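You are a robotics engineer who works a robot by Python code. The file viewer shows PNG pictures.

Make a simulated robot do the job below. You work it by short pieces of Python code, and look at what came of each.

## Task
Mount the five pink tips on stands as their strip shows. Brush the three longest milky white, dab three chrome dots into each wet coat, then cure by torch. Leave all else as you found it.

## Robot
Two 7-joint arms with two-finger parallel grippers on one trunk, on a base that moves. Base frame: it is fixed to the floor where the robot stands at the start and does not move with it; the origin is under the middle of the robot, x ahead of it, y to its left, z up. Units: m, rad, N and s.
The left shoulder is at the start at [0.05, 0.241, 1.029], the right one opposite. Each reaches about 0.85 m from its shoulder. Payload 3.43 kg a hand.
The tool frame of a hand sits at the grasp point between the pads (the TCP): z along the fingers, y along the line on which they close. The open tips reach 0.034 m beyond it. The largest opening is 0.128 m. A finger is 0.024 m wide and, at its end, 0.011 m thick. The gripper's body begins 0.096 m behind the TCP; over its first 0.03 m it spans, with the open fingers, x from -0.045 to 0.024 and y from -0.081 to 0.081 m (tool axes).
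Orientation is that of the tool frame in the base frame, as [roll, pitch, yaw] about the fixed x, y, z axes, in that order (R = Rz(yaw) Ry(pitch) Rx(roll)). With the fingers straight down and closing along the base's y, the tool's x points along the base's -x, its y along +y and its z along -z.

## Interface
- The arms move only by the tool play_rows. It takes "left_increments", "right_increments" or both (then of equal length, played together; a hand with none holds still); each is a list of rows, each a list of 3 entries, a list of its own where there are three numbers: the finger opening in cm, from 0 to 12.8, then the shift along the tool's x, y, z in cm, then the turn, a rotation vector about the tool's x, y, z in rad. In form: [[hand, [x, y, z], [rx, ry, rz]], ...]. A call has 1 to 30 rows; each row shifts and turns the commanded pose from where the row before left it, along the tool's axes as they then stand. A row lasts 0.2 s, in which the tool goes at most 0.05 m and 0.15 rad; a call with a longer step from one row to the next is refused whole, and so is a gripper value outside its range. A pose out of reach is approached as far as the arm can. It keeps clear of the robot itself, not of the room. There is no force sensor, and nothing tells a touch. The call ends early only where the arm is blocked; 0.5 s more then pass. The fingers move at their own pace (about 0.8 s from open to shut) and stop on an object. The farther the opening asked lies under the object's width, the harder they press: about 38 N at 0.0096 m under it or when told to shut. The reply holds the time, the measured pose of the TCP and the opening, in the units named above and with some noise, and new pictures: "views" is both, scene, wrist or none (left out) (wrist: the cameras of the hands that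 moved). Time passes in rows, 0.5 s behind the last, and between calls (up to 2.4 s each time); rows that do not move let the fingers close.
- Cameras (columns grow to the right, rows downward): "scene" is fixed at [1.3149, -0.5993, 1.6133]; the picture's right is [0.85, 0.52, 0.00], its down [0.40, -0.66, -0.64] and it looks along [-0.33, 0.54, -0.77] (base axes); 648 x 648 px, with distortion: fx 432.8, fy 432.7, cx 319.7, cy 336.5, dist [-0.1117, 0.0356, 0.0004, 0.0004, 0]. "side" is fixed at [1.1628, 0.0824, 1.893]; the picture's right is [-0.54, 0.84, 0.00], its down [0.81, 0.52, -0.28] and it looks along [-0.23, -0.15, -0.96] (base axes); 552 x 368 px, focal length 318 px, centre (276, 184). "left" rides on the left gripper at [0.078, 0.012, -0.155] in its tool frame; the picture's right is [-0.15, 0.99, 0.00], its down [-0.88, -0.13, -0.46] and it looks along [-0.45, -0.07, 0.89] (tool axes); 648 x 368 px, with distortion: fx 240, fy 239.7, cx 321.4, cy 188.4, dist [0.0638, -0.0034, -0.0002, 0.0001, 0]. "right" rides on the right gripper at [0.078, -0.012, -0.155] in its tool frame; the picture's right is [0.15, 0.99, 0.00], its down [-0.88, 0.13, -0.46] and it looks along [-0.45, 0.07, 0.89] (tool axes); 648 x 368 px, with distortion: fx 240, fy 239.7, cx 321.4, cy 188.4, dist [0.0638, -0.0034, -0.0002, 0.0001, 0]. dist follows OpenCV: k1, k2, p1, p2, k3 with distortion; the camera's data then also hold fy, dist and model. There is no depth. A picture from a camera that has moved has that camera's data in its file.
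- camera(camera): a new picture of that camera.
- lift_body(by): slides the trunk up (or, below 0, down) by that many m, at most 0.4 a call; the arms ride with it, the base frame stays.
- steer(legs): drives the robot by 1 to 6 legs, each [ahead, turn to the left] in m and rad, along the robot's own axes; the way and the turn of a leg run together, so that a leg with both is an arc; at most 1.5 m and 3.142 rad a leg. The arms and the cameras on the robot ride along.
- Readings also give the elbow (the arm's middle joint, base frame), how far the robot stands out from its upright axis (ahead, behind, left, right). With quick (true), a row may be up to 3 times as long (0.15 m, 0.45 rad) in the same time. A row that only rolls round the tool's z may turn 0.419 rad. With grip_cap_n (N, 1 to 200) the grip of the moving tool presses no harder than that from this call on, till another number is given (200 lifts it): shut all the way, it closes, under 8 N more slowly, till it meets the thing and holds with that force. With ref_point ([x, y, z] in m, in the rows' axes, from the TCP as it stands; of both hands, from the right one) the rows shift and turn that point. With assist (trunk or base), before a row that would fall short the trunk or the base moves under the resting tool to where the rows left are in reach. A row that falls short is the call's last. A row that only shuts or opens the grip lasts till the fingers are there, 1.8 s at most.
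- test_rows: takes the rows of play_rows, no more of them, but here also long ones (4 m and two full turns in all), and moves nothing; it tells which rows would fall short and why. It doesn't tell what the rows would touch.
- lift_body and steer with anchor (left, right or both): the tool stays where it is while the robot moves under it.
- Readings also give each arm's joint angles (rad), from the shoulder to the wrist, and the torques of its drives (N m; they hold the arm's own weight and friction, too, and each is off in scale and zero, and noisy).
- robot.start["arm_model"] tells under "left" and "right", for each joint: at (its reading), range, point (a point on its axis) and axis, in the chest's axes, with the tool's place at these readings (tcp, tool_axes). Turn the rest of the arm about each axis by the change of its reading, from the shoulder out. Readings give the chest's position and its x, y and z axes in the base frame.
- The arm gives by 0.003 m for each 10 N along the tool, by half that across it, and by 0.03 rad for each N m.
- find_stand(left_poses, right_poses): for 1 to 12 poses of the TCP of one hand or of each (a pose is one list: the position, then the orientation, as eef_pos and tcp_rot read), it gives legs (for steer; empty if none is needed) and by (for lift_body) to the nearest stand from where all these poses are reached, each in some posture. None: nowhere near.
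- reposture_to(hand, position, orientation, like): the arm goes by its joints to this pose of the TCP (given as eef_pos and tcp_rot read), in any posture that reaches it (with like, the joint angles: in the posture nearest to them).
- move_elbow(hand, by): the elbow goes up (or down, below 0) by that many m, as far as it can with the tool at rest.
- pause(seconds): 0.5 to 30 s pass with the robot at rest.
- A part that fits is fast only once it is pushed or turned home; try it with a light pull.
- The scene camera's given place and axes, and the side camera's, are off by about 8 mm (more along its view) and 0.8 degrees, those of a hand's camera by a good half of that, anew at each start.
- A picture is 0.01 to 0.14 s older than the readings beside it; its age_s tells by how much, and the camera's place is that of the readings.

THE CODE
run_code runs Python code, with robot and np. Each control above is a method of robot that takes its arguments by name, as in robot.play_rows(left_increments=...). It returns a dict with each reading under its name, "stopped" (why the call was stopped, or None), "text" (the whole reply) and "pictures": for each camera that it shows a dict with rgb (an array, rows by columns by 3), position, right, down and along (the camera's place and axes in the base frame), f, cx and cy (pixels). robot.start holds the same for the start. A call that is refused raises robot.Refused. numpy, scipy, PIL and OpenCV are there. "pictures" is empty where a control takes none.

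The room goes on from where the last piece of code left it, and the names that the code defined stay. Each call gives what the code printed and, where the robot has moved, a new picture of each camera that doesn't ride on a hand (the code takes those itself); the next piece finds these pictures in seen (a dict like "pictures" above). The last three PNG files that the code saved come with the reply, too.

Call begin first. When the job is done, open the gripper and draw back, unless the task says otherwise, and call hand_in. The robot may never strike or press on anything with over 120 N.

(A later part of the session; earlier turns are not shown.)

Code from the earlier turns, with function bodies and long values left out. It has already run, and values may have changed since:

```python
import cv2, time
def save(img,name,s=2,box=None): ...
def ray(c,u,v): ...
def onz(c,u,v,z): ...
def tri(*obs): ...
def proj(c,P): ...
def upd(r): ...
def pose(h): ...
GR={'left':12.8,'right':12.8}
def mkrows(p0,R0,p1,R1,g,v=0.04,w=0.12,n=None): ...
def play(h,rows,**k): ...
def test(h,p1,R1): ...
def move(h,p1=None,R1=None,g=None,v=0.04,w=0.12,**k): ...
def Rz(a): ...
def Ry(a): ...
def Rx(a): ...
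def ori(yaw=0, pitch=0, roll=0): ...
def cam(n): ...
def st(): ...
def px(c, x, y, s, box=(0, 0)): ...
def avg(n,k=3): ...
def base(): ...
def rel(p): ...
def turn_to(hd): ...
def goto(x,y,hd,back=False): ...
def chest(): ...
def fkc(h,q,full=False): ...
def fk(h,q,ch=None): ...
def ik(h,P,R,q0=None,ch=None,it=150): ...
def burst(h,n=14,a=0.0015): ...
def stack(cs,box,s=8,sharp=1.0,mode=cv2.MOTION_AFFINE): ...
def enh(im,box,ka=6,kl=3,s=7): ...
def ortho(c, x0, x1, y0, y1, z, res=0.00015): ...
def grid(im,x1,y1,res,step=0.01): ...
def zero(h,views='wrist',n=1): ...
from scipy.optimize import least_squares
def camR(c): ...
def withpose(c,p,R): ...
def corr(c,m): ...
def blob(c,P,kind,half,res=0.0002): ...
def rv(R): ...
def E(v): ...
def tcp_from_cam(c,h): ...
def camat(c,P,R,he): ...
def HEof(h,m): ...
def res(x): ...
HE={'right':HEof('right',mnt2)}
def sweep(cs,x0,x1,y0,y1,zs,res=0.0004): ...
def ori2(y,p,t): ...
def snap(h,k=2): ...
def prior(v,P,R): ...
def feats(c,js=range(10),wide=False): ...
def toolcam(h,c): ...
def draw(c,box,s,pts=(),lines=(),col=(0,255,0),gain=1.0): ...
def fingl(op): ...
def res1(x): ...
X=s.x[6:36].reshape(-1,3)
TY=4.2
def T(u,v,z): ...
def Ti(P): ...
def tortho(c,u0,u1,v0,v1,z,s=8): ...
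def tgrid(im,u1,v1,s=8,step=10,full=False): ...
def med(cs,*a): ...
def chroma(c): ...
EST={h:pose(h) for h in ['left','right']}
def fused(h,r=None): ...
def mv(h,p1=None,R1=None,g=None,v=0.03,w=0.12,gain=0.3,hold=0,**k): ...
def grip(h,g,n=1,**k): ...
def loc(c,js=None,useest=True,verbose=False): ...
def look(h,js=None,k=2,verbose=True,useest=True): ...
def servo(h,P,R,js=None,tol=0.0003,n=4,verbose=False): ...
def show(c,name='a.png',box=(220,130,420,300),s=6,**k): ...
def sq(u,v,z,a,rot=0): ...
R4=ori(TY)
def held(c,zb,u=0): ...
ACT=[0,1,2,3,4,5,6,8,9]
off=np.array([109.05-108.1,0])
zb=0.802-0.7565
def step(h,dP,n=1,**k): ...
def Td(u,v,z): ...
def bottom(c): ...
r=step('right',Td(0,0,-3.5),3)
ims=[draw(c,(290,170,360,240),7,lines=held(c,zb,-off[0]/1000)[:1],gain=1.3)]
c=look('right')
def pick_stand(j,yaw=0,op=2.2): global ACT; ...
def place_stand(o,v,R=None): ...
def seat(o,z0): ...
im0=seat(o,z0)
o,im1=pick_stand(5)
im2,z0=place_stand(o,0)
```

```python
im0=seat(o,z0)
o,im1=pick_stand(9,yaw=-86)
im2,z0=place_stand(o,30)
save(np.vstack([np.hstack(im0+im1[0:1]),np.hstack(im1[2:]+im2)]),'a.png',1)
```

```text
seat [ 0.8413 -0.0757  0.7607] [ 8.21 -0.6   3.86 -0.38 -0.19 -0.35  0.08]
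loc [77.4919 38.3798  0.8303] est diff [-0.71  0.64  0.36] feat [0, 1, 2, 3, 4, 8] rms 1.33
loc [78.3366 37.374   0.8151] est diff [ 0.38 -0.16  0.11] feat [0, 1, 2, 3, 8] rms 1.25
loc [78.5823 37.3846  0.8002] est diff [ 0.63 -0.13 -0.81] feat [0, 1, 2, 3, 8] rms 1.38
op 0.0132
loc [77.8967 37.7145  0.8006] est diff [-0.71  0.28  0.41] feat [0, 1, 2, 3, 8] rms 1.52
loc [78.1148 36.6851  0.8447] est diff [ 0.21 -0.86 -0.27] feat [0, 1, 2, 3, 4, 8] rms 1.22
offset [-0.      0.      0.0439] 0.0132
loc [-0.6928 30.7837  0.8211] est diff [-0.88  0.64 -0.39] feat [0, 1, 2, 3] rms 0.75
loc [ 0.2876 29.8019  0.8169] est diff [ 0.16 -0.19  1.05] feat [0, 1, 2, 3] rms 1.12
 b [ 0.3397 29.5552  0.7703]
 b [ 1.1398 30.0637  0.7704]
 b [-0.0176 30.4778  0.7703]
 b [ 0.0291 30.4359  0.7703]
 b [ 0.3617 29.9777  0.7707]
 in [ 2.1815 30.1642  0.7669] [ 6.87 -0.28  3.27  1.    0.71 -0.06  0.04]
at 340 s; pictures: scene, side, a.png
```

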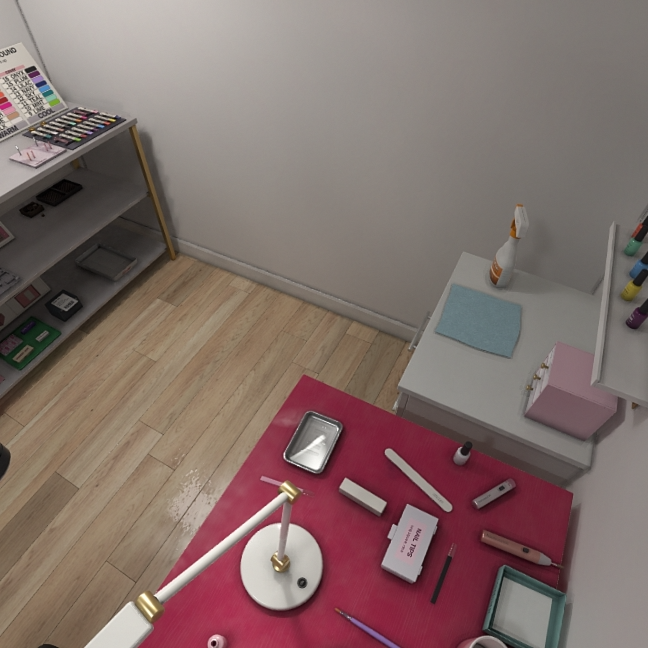

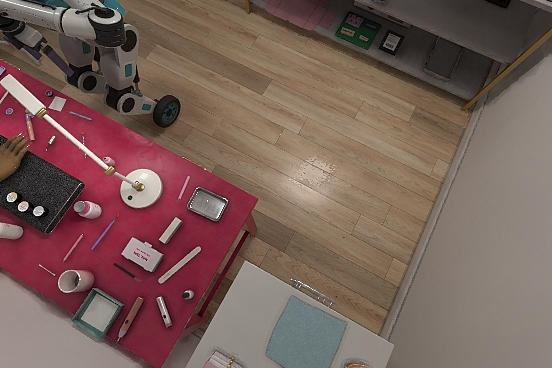

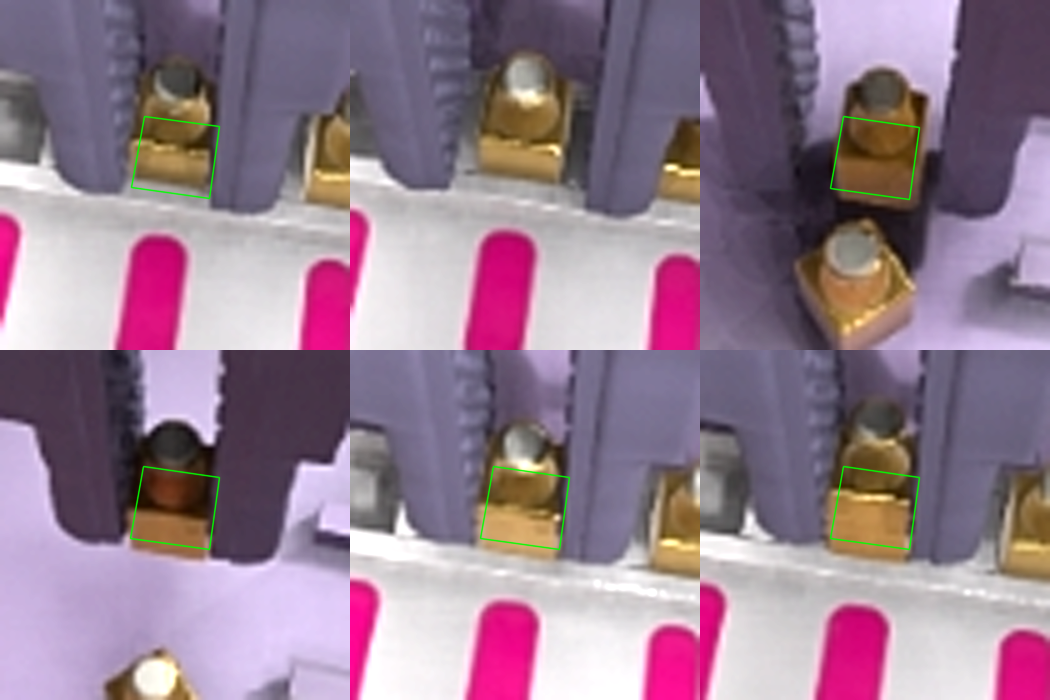

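```python
mv('right',T(0,30,0.85),R4,v=0.01)
c=look('right');ims=[draw(c,(290,170,360,240),6,lines=held(c,o[2],o[0])[:1],gain=1.4)]
mv('right',T(109,16,0.85),R4);c=look('right')
mv('right',T(109,16,0.812),R4,v=0.01);c=look('right')
mv('right',T(109,16,0.8005),R4,v=0.003,gain=0);c=look('right');print(c['tq'])
ims.append(draw(c,(290,170,360,240),6,lines=held(c,o[2],o[0])[:1],gain=1.4))
grip('right',2.4);c=look('right')
ims.append(draw(c,(290,170,360,240),6,lines=held(c,o[2],o[0])[:1],gain=1.4))
save(np.hstack(ims),'a.png',1)
mv('right',T(109,16,0.85),R4,v=0.012)
mv('right',T(55,10,0.85),R4,g=12.8,hold=3)
c=look('right');show(c,'b.png',box=(220,110,420,320),pts=list(X),gain=1.3)
```

```text
loc [-1.6338 29.7452  0.8481] est diff [-1.03 -0.03 -1.36] feat [0, 1, 2, 3] rms 0.92
loc [110.7407  15.173    0.8494] est diff [ 1.4  -0.76 -0.28] feat [8] rms 0.72
loc [109.3778  16.0258   0.8107] est diff [ 0.76 -0.11 -0.84] feat [8] rms 0.65
loc [108.7836  16.0005   0.8013] est diff [-0.22 -0.02  0.78] feat [8] rms 0.91
[13.23 -0.04  6.01 -0.65  0.05 -0.05  0.09]
loc [108.5807  15.9242   0.8013] est diff [-0.2  -0.09  0.07] feat [8] rms 1.0
loc [54.1027 10.2914  0.8493] est diff [-0.76  0.33 -0.1 ] feat [0, 1, 2, 3, 8] rms 1.31
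at 352 s; pictures: scene, side, a.png, b.png
```

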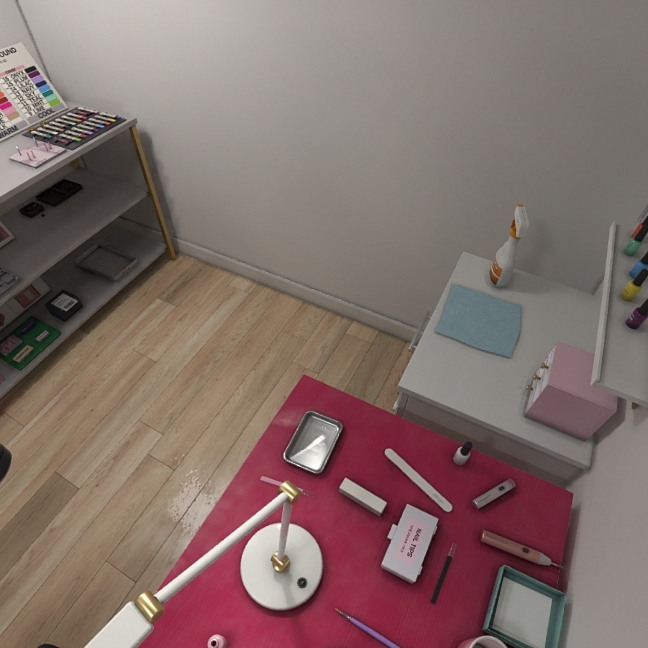

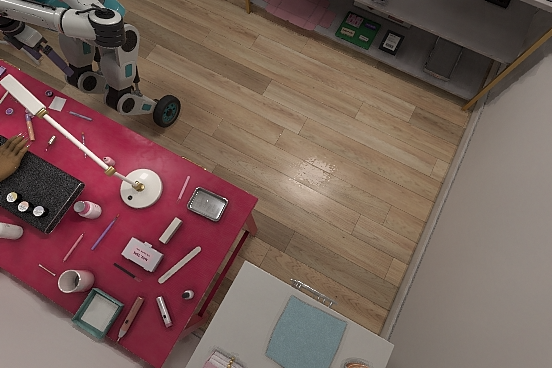

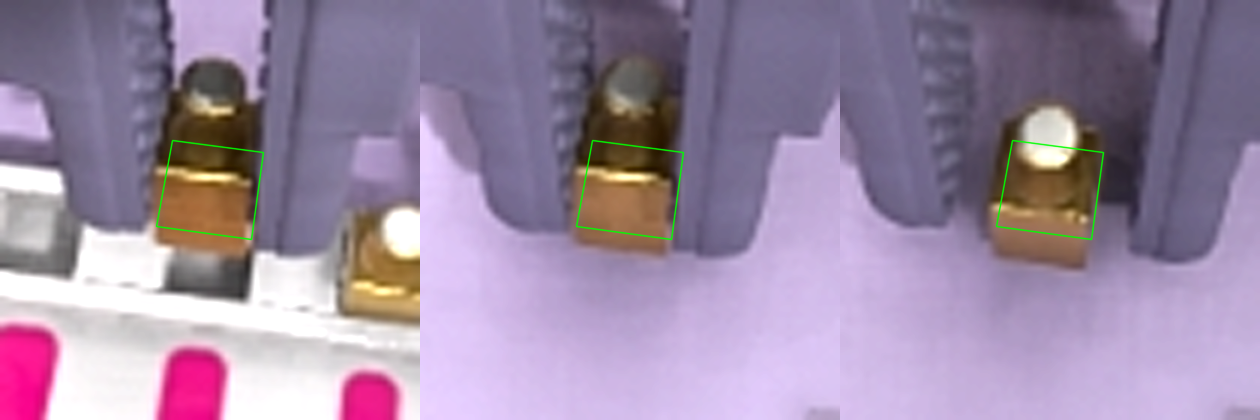

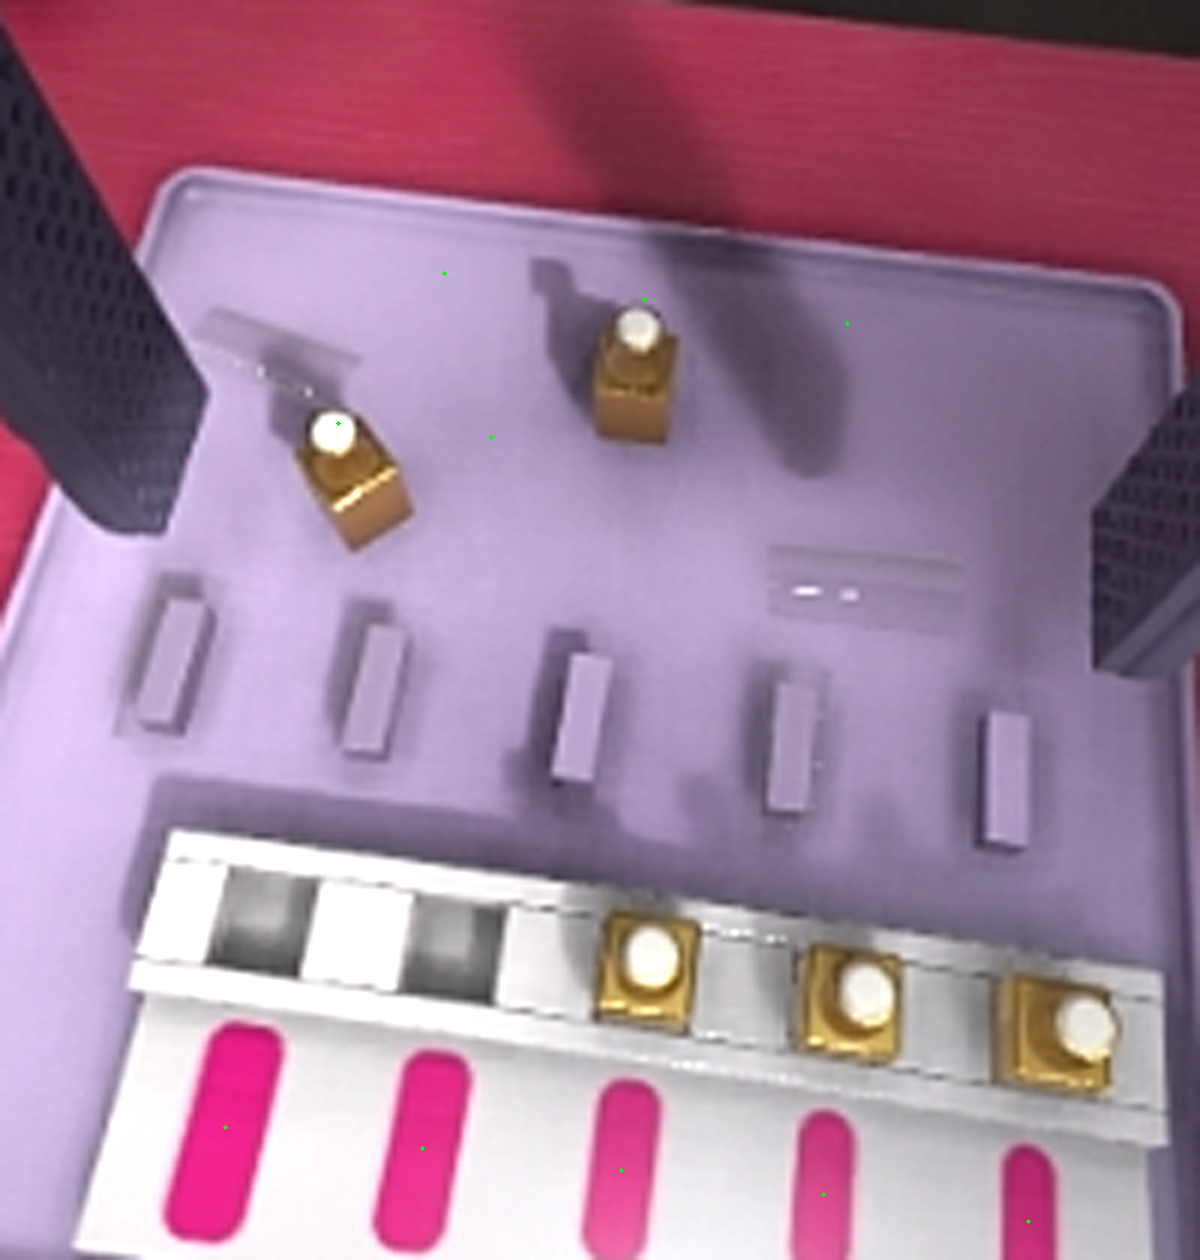

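```python
W=[]
for p,y in [((20,0,0.85),0),((10,30,0.86),0),((30,-30,0.85),0),((20,0,0.85),-90),((0,0,0.85),-180)]:
    mv('right',T(*p),ori(TY+y));W.append(snap('right'))
for w in W:
    P0,R0=tcp_from_cam(w,'right');P0=(P0+w['P'])/2;cc=camat(w,P0,R0,HE['right'])
    f=feats(cc,[0,1,2,3,4,8]);print([(j,((Ti(onz(cc,*uv,X[j][2]))-Ti(X[j]))[:2]).round(1).tolist()) for j,uv,a in f])
WC=[loc(w,range(5),useest=False) for w in W]
o1=med(WC,-20,20,-90,100,0.7677,8);o2=med(WC,18,62,-90,100,0.7627,8)
save(np.vstack([tgrid(o2,62,100),tgrid(o1,20,100)]),'a.png',1)
```

```text
[(0, [-0.2, -0.7]), (1, [-0.0, -0.8]), (2, [-0.0, -0.7]), (3, [0.1, -0.7]), (8, [-1.2, -0.3])]
[(0, [0.5, -0.9]), (1, [0.7, -0.9]), (2, [0.7, -0.9]), (3, [0.8, -0.8]), (8, [-0.5, -0.2])]
[(0, [0.5, -0.8]), (1, [0.6, -0.9]), (2, [0.6, -0.8]), (3, [0.7, -0.8])]
[(1, [0.9, -1.4]), (2, [0.3, -1.2]), (3, [0.4, -1.2]), (4, [0.6, -1.2]), (8, [-0.9, -0.5])]
[(0, [-0.3, -1.5]), (1, [-0.1, -1.5]), (2, [-0.6, -1.4]), (3, [-0.2, -1.5]), (8, [-0.8, -0.8])]
at 363 s; pictures: scene, side, a.png
```

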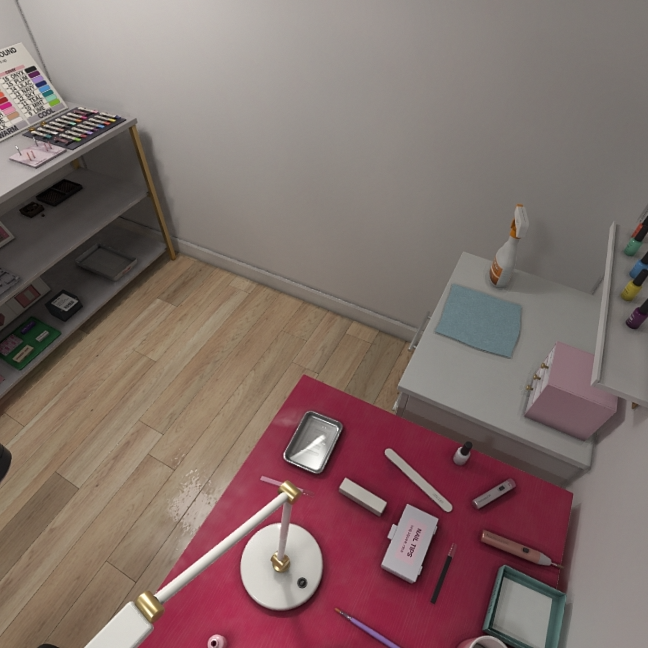

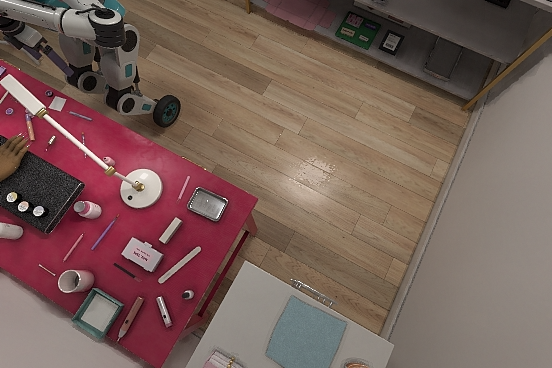

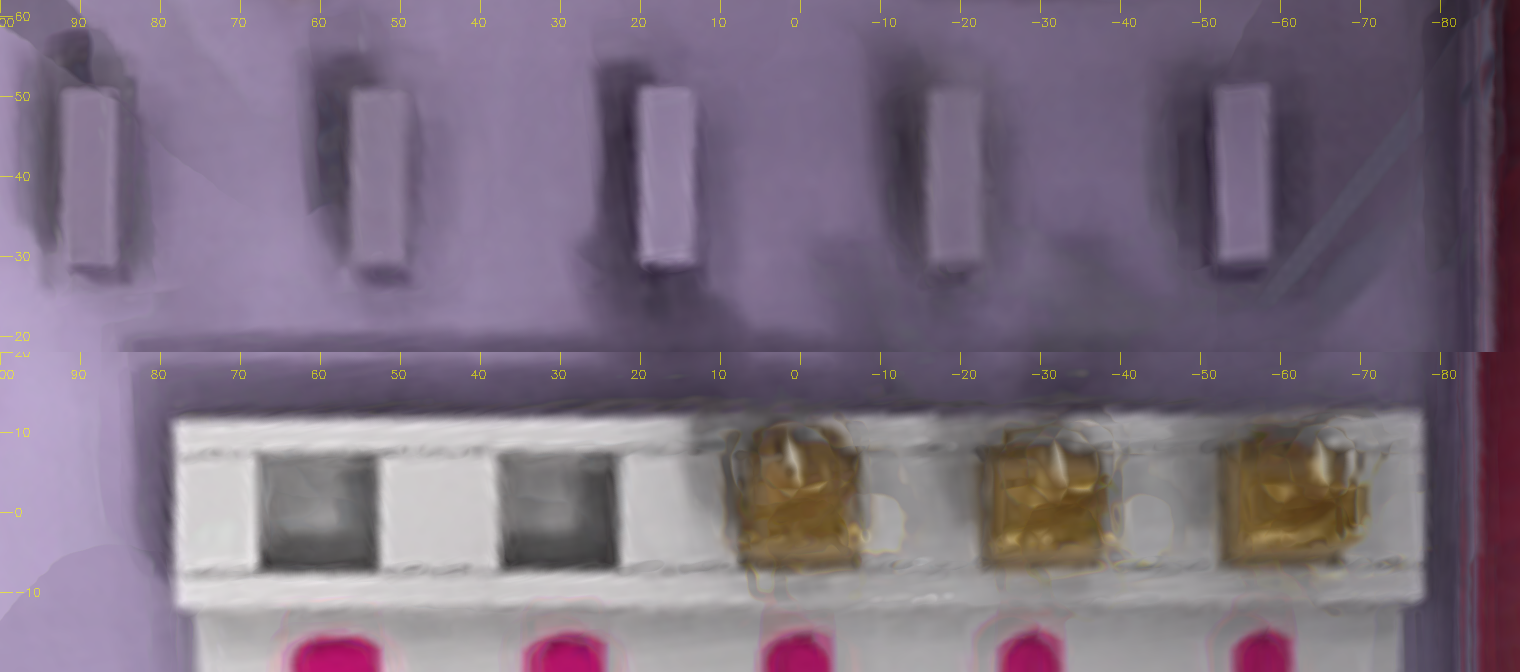

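```python
SOFF=np.array([0.7,-0.9]);X[:5]+=Td(0.7,-0.9,0)
WC=[loc(w,range(5),useest=False) for w in W]
X[9]=T(104,16,0.788)
pp=[Ti(onz(cc,*f[0][1],0.788)) for cc in WC if (f:=feats(cc,[9]))];print(pp)
X[9]=T(*np.mean(pp,0));ACT=[8,9]
mv('right',T(20,0,0.86),ori(TY-90));mv('right',T(60,10,0.85),R4,g=2.6)
o,im1=pick_stand(9)
save(np.hstack(im1),'a.png',1)
```

```text
[array([103.95  ,  15.3246,   0.788 ]), array([103.7689,  15.2384,   0.788 ]), array([103.712 ,  15.5106,   0.788 ]), array([104.4101,  15.6641,   0.788 ])]
loc [103.9163  14.4684   0.8302] est diff [ 0.13 -0.5   0.26] feat [8, 9] rms 0.89
loc [103.6156  15.6437   0.8151] est diff [-0.36  0.18  0.07] feat [8, 9] rms 0.84
loc [104.3382  15.5395   0.8011] est diff [0.37 0.13 0.08] feat [8, 9] rms 0.72
op 0.0135
loc [104.4096  15.6529   0.801 ] est diff [ 0.06  0.12 -0.07] feat [8] rms 0.51
loc [103.9582  15.4995   0.845 ] est diff [-0.01  0.06 -0.01] feat [8] rms 0.91
offset [0.0004 0.     0.0445] 0.0135
at 384 s; pictures: scene, side, a.png
```

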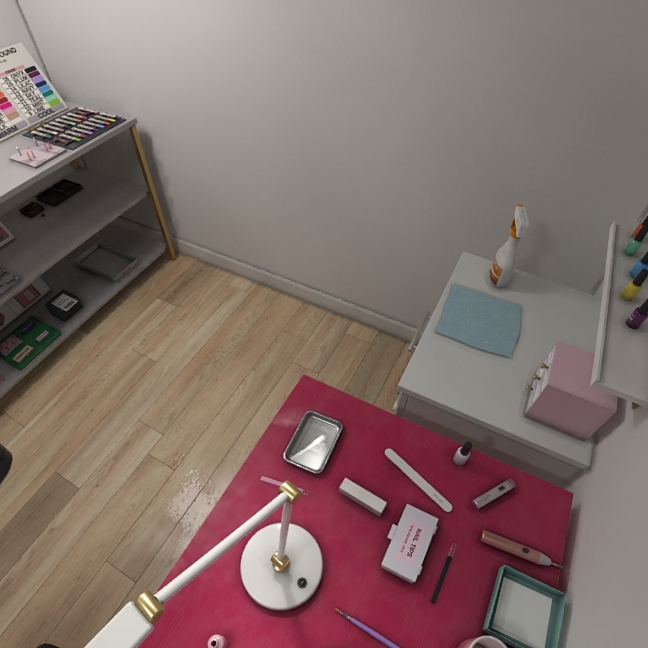

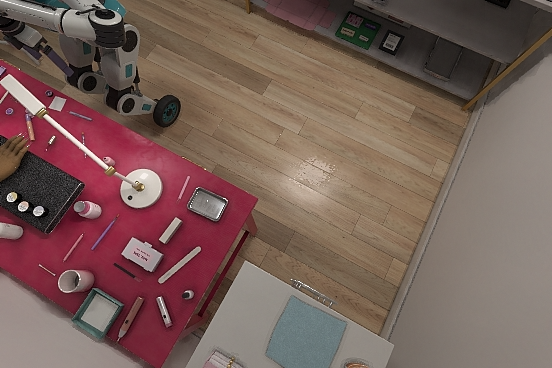

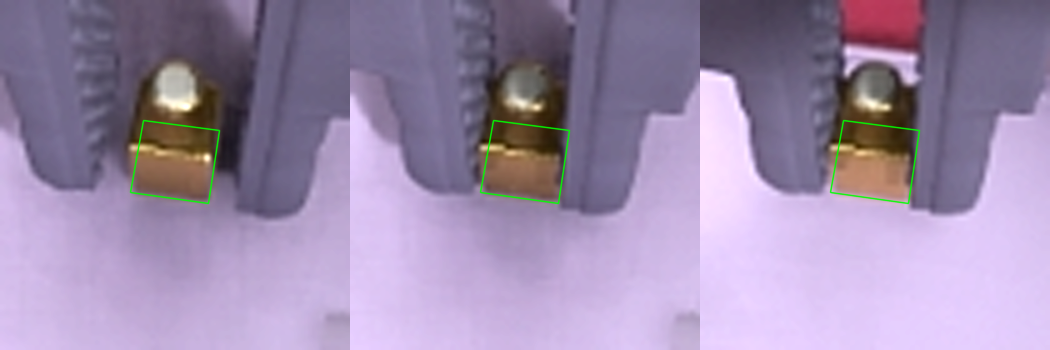

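```python
def place_stand(o,v,R=None):
    R=R4 if R is None else R;js=range(5)
    bot=lambda c:Ti(c['Pt']+c['Rt']@o)
    su,sv=0.25+v*-0.003+SOFF[0],v+SOFF[1]
    tcp=lambda z:T(su,sv,z)-R@o
    mv('right',np.r_[tcp(0)[:2],0.845],R)
    mv('right',tcp(0.780),R,v=0.01);c=look('right',js)
    mv('right',tcp(0.773),R,v=0.004,gain=0);c=look('right',js)
    tg=Ti(T(su,sv,0.7705))
    for i in range(6):
        b=bot(c);e=tg-b;e[2]*=1000
        if i and abs(e[0])<0.45 and abs(e[1])<0.4:break
        step('right',Td(e[0]*0.7,e[1]*0.7,e[2] if i==0 else -0.1));c=look('right',js,verbose=False);print(' b',bot(c)-tg)
    ims=[draw(c,(290,170,360,240),5,lines=held(c,o[2],o[0])[:1],gain=1.4)]
    z0=bot(c)[2];step('right',Td(0,0,(0.7652-z0)*1000),4);c=look('right',js,verbose=False);print(' in',bot(c)-[su,sv,0],c['tq'])
    ims.append(draw(c,(290,170,360,240),5,lines=held(c,o[2],o[0])[:1],gain=1.4))
    return ims,bot(c)[2]
im2,z0=place_stand(o,30)
save(np.hstack(im2),'a.png',1.5)
```

```text
loc [ 0.6991 29.3876  0.824 ] est diff [-0.32  0.03 -0.31] feat [0, 1, 2, 3] rms 0.66
loc [ 1.6586 29.6564  0.8179] est diff [0.37 0.59 0.4 ] feat [0, 1, 2, 3] rms 0.98
 b [-0.64    0.3548  0.0004]
 b [ 0.6514 -0.1438  0.0006]
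 b [-0.7627  0.3358  0.0005]
 b [-0.1849  0.4855  0.0002]
 b [ 0.2985 -0.4252 -0.0001]
 b [ 0.3068 -0.4265 -0.0001]
 in [-0.2566 -0.0918  0.7645] [11.25  0.17  5.63  0.29  0.04 -0.02  0.08]
at 395 s; pictures: scene, side, a.png
```

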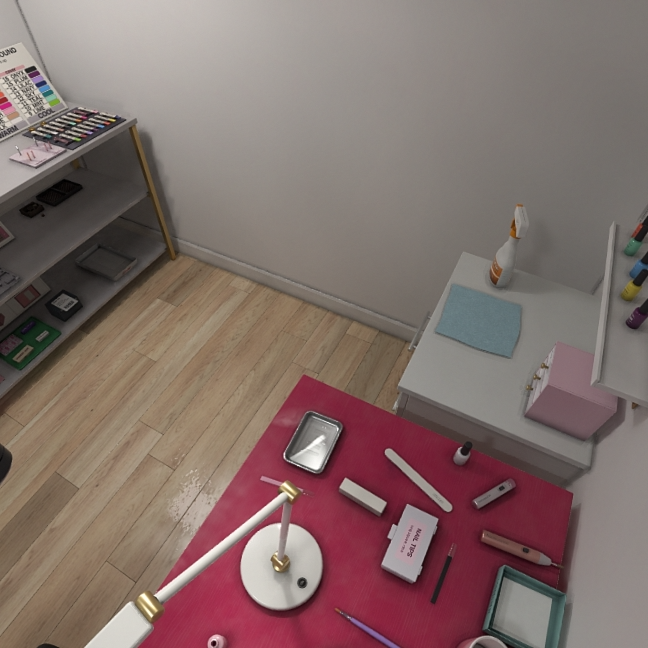

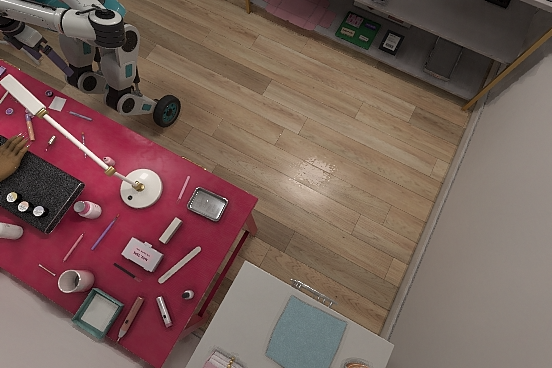

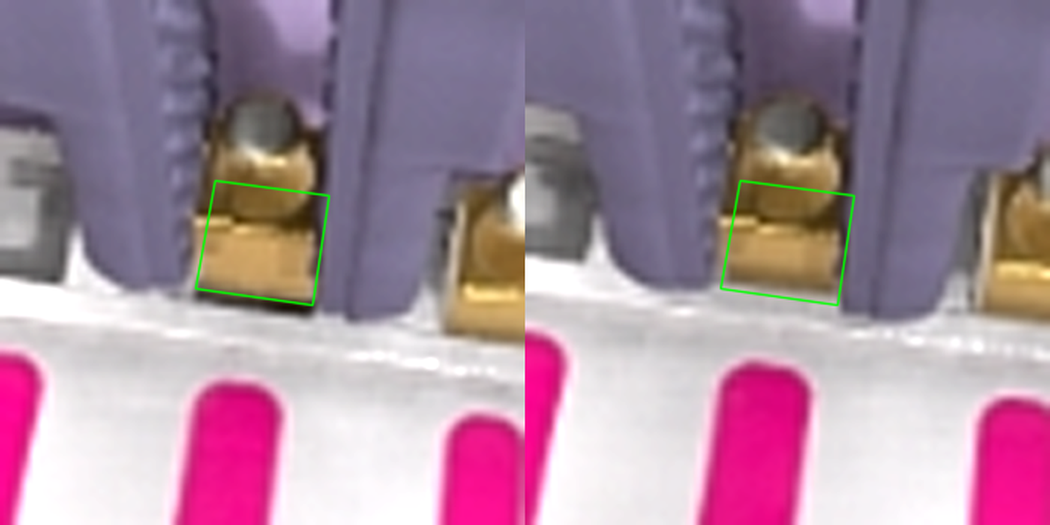

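```python
ACT=[0,1,2,3,4]
im0=seat(o,z0)
ACT=[8]
o,im1=pick_stand(8,yaw=-45)
save(np.hstack(im0[1:]+im1),'a.png',1)
```

```text
seat [ 0.7268 29.1206  0.7613] [ 8.56 -0.58  4.02 -0.68 -0.18 -0.39  0.05]
loc [77.0925 62.8173  0.8313] est diff [ 0.49 -0.52  0.91] feat [] rms 0.76
loc [75.8388 63.5098  0.8154] est diff [-0.87 -0.12  0.41] feat [] rms 0.62
loc [77.0985 64.0833  0.7996] est diff [ 0.35  0.54 -1.4 ] feat [] rms 0.65
op 0.0133
loc [77.1524 64.112   0.7994] est diff [ 0.05  0.03 -0.21] feat [] rms 0.53
loc [77.3106 64.1478  0.8454] est diff [0.55 0.62 0.37] feat [] rms 0.72
offset [-0.0001  0.      0.043 ] 0.0133
at 411 s; pictures: scene, side, a.png
```

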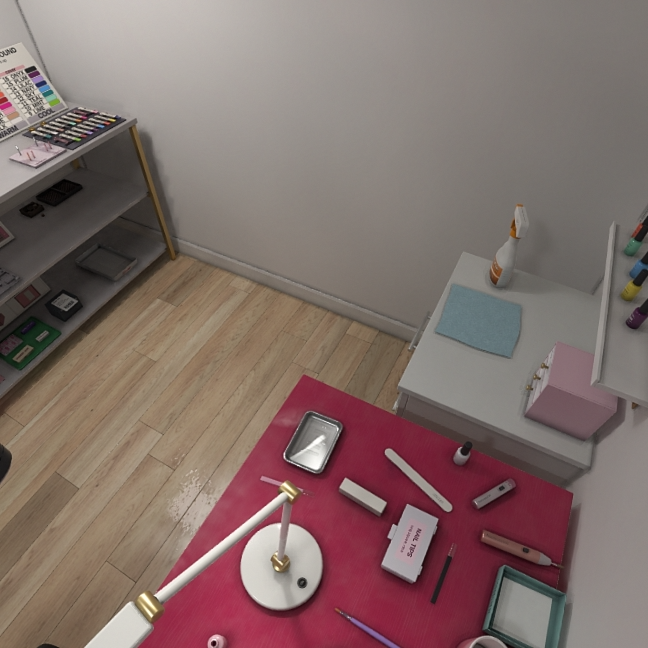

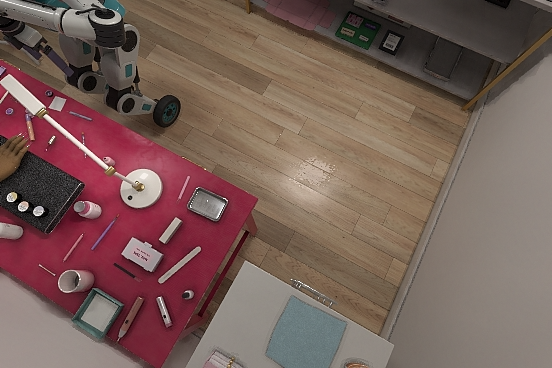

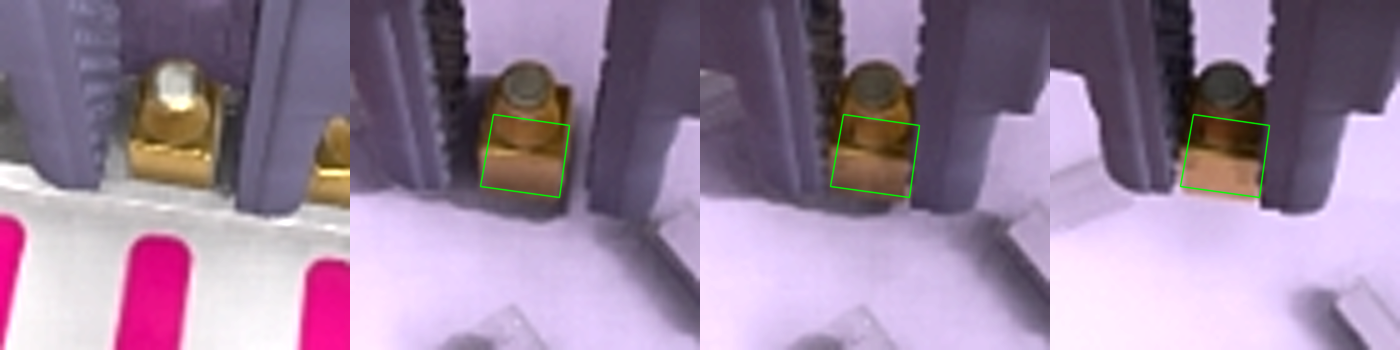

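```python
o=np.array([0.0009,0,0.044])
im2,z0=place_stand(o,60)
save(np.hstack(im2),'a.png',1.5)
```

```text
loc [ 1.1623 58.2166  0.8233] est diff [-0.07 -0.87 -0.41] feat [0, 1, 2, 3] rms 0.53
loc [ 0.9788 58.9009  0.8175] est diff [-0.67 -0.25  0.51] feat [0, 1, 2, 3] rms 0.88
 b [-0.2999 -0.2948  0.0002]
 in [-0.1438  0.0412  0.766 ] [11.25  0.47  6.01  0.31  0.05 -0.06  0.08]
at 418 s; pictures: scene, side, a.png
```

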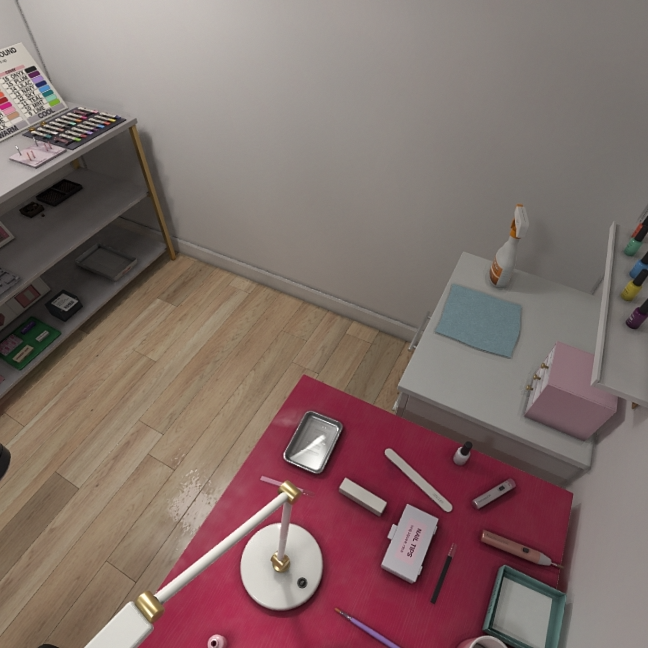

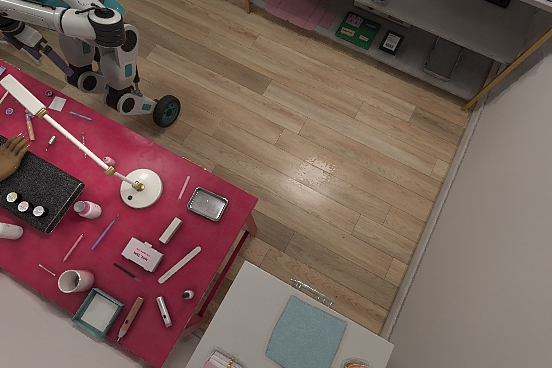

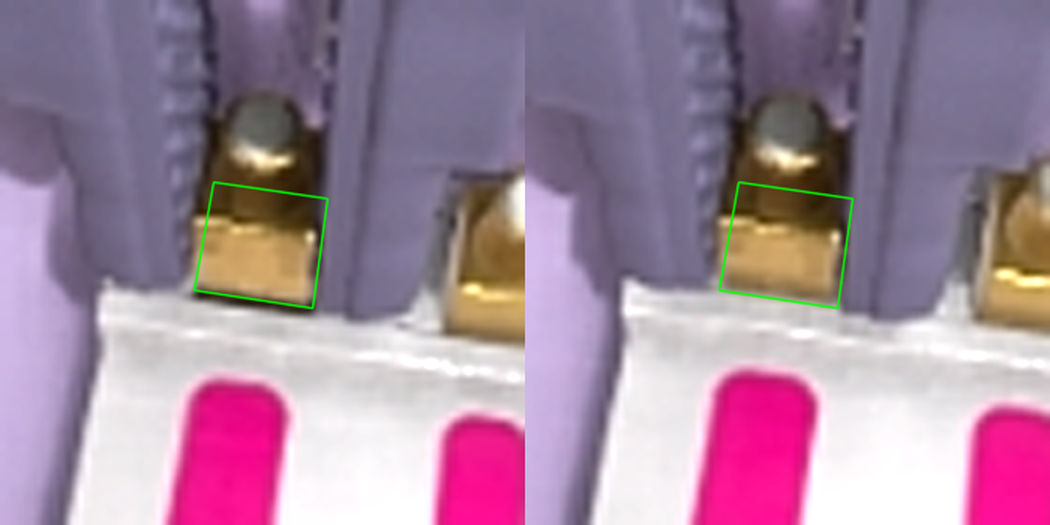

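```python
ACT=[0,1,2,3,4]
im0=seat(o,z0)
GR['right']=12.8
W=[]
for p,y,pi in [((30,15,0.85),0,0),((60,15,0.845),0,0),((90,15,0.845),0,40),((70,-10,0.845),-45,20),((50,-30,0.845),-90,0),((60,-30,0.845),-90,40),((70,40,0.845),-90,25),((30,10,0.845),-135,10),((10,15,0.845),-180,0),((10,15,0.85),-180,25)]:
    mv('right',T(*p),ori(TY+y,pi));W.append(snap('right',4))
th=[cv2.resize(v['rgb'][::-1,::-1][100:,130:520],None,fx=1.3,fy=1.3,interpolation=cv2.INTER_CUBIC) for v in W[1:]]
save(np.vstack([np.hstack(th[i:i+3]) for i in range(0,9,3)]),'a.png',1)
```

```text
seat [ 1.0469 59.0885  0.76  ] [ 9.53  0.2   4.37 -0.38 -0.31 -0.44  0.09]
at 443 s; pictures: scene, side, a.png
```

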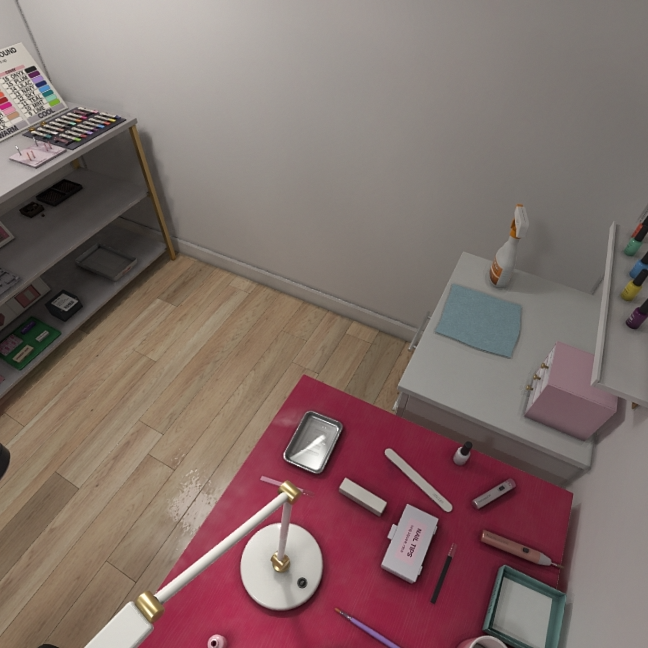

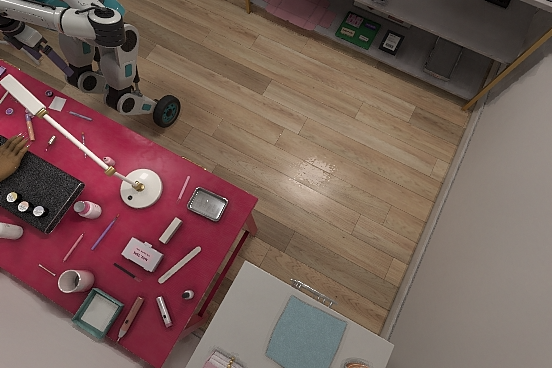

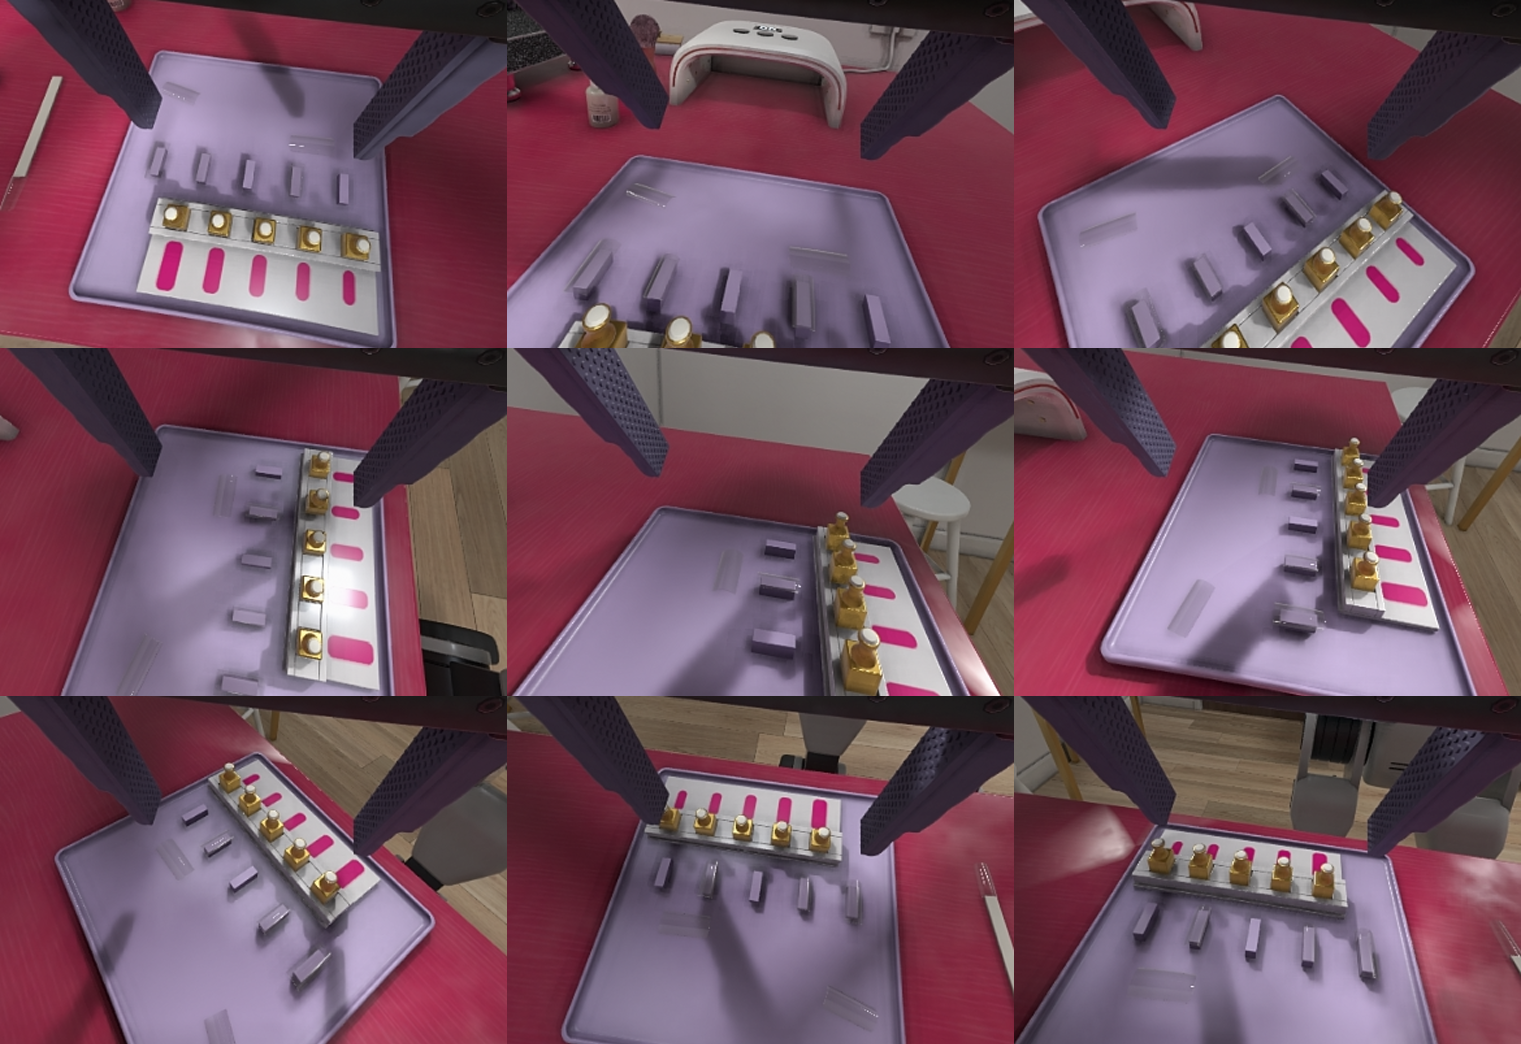

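```python
X[5:]=[T(1,v-0.9,0.7925) for v in (60,30,0,-30,-60)];ACT=list(range(10))
PRN=np.array([Ti(x) for x in X[:5]])
def refit(Ws,h='right',js=range(10),fixprints=True):
    global X,SOFF
    n=len(Ws);dd=np.zeros((n,6));X0=X.copy();sh=np.zeros(3);pu=X[5:].copy()
    base_=[((w['P']+tcp_from_cam(w,h)[0])/2,w['R']) for w in Ws];pf=[fk(h,w['q'],(w['ch'],w['cha']))[0] for w in Ws]
    def build(sh,pu):
        c0=X0[2];return np.vstack([(X0[:5]-c0)@Rz(np.degrees(sh[2]*10)).T+c0+[sh[0],sh[1],0],pu])
    for it in range(2):
        ob=[]
        for i,w in enumerate(Ws): ob+=[(i,j,uv) for j,uv,a in feats(camat(w,base_[i][0]+dd[i,:3],base_[i][1]@E(dd[i,3:]),HE[h]),js)]
        def f(x):
            Xs=build(x[:3],x[3:18].reshape(5,3));D=x[18:].reshape(n,6);o=[(x[3:18]-X0[5:].ravel())/0.01];cs=[]
            for i,w in enumerate(Ws):
                P=base_[i][0]+D[i,:3];R=base_[i][1]@E(D[i,3:]);cs.append(camat(w,P,R,HE[h]));o+=[prior(w,P,R),(P-pf[i])/0.001]
            return np.concatenate(o+[(proj(cs[i],Xs[j])-uv)/(0.15 if j<5 else 0.35) for i,j,uv in ob])
        s=least_squares(f,np.r_[sh,pu.ravel(),dd.ravel()],loss='soft_l1',f_scale=2,x_scale=0.001)
        sh=s.x[:3];pu=s.x[3:18].reshape(5,3);dd=s.x[18:].reshape(n,6);X=build(sh,pu)
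    print('strip shift',Rz(-TY)@[sh[0]*1e3,sh[1]*1e3,0],np.degrees(sh[2]*10),'nobs',len(ob));print(np.array([Ti(x) for x in X]))
    out=[]
    for i,w in enumerate(Ws):
        P=base_[i][0]+dd[i,:3];R=base_[i][1]@E(dd[i,3:]);c=camat(w,P,R,HE[h]);c['Pt']=P;c['Rt']=R;out.append(c)
    return out
WC=refit(W)
def around(c,P,r=26,s=9,**k):
    u,v=proj(c,np.array(P,float));x=int(np.clip(647-u,r,647-r));y=int(np.clip(367-v,r,367-r));return draw(c,(x-r,y-r,x+r,y+r),s,**k)
def chroma(c,lo=0.10,hi=0.26):
    im=c['rgb'].astype(np.float32);k=(im[...,2]-im[...,1])/(im.mean(2)+1)
    d_=dict(c);d_['rgb']=np.clip((hi-k)/(hi-lo)*255,0,255).astype(np.uint8)[...,None].repeat(3,2);return d_
def stretch(im):
    g=im.astype(float);m=np.median(g.reshape(-1,3),0);return np.clip((g-m)*3.5+128,0,255).astype(np.uint8)
rows=[]
for P,ids in [(T(74,-30,0.758),[2,5,9]),(T(104,87,0.758),[2,6,8]),(T(41,-20,0.762),[2,5,9])]:
    rows.append(np.hstack([stretch(around(WC[i],P,28,8)) for i in ids]))
save(np.vstack(rows),'a.png',1)
```

```text
strip shift [-0.0005  0.4897  0.    ] 0.0629361230093224 nobs 44
[[-27.8432  59.6139   0.7596]
 [-26.5942  29.6431   0.7598]
 [-25.1875  -0.3763   0.7597]
 [-23.8976 -30.4037   0.7596]
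 [-22.6121 -60.4257   0.7595]
 [  1.0568  59.466    0.7922]
 [  1.0609  29.2078   0.7923]
 [  0.6817  -0.7682   0.7939]
 [  0.5669 -30.7512   0.7932]
 [  0.9838 -60.575    0.7927]]
at 443 s; pictures: a.png
```

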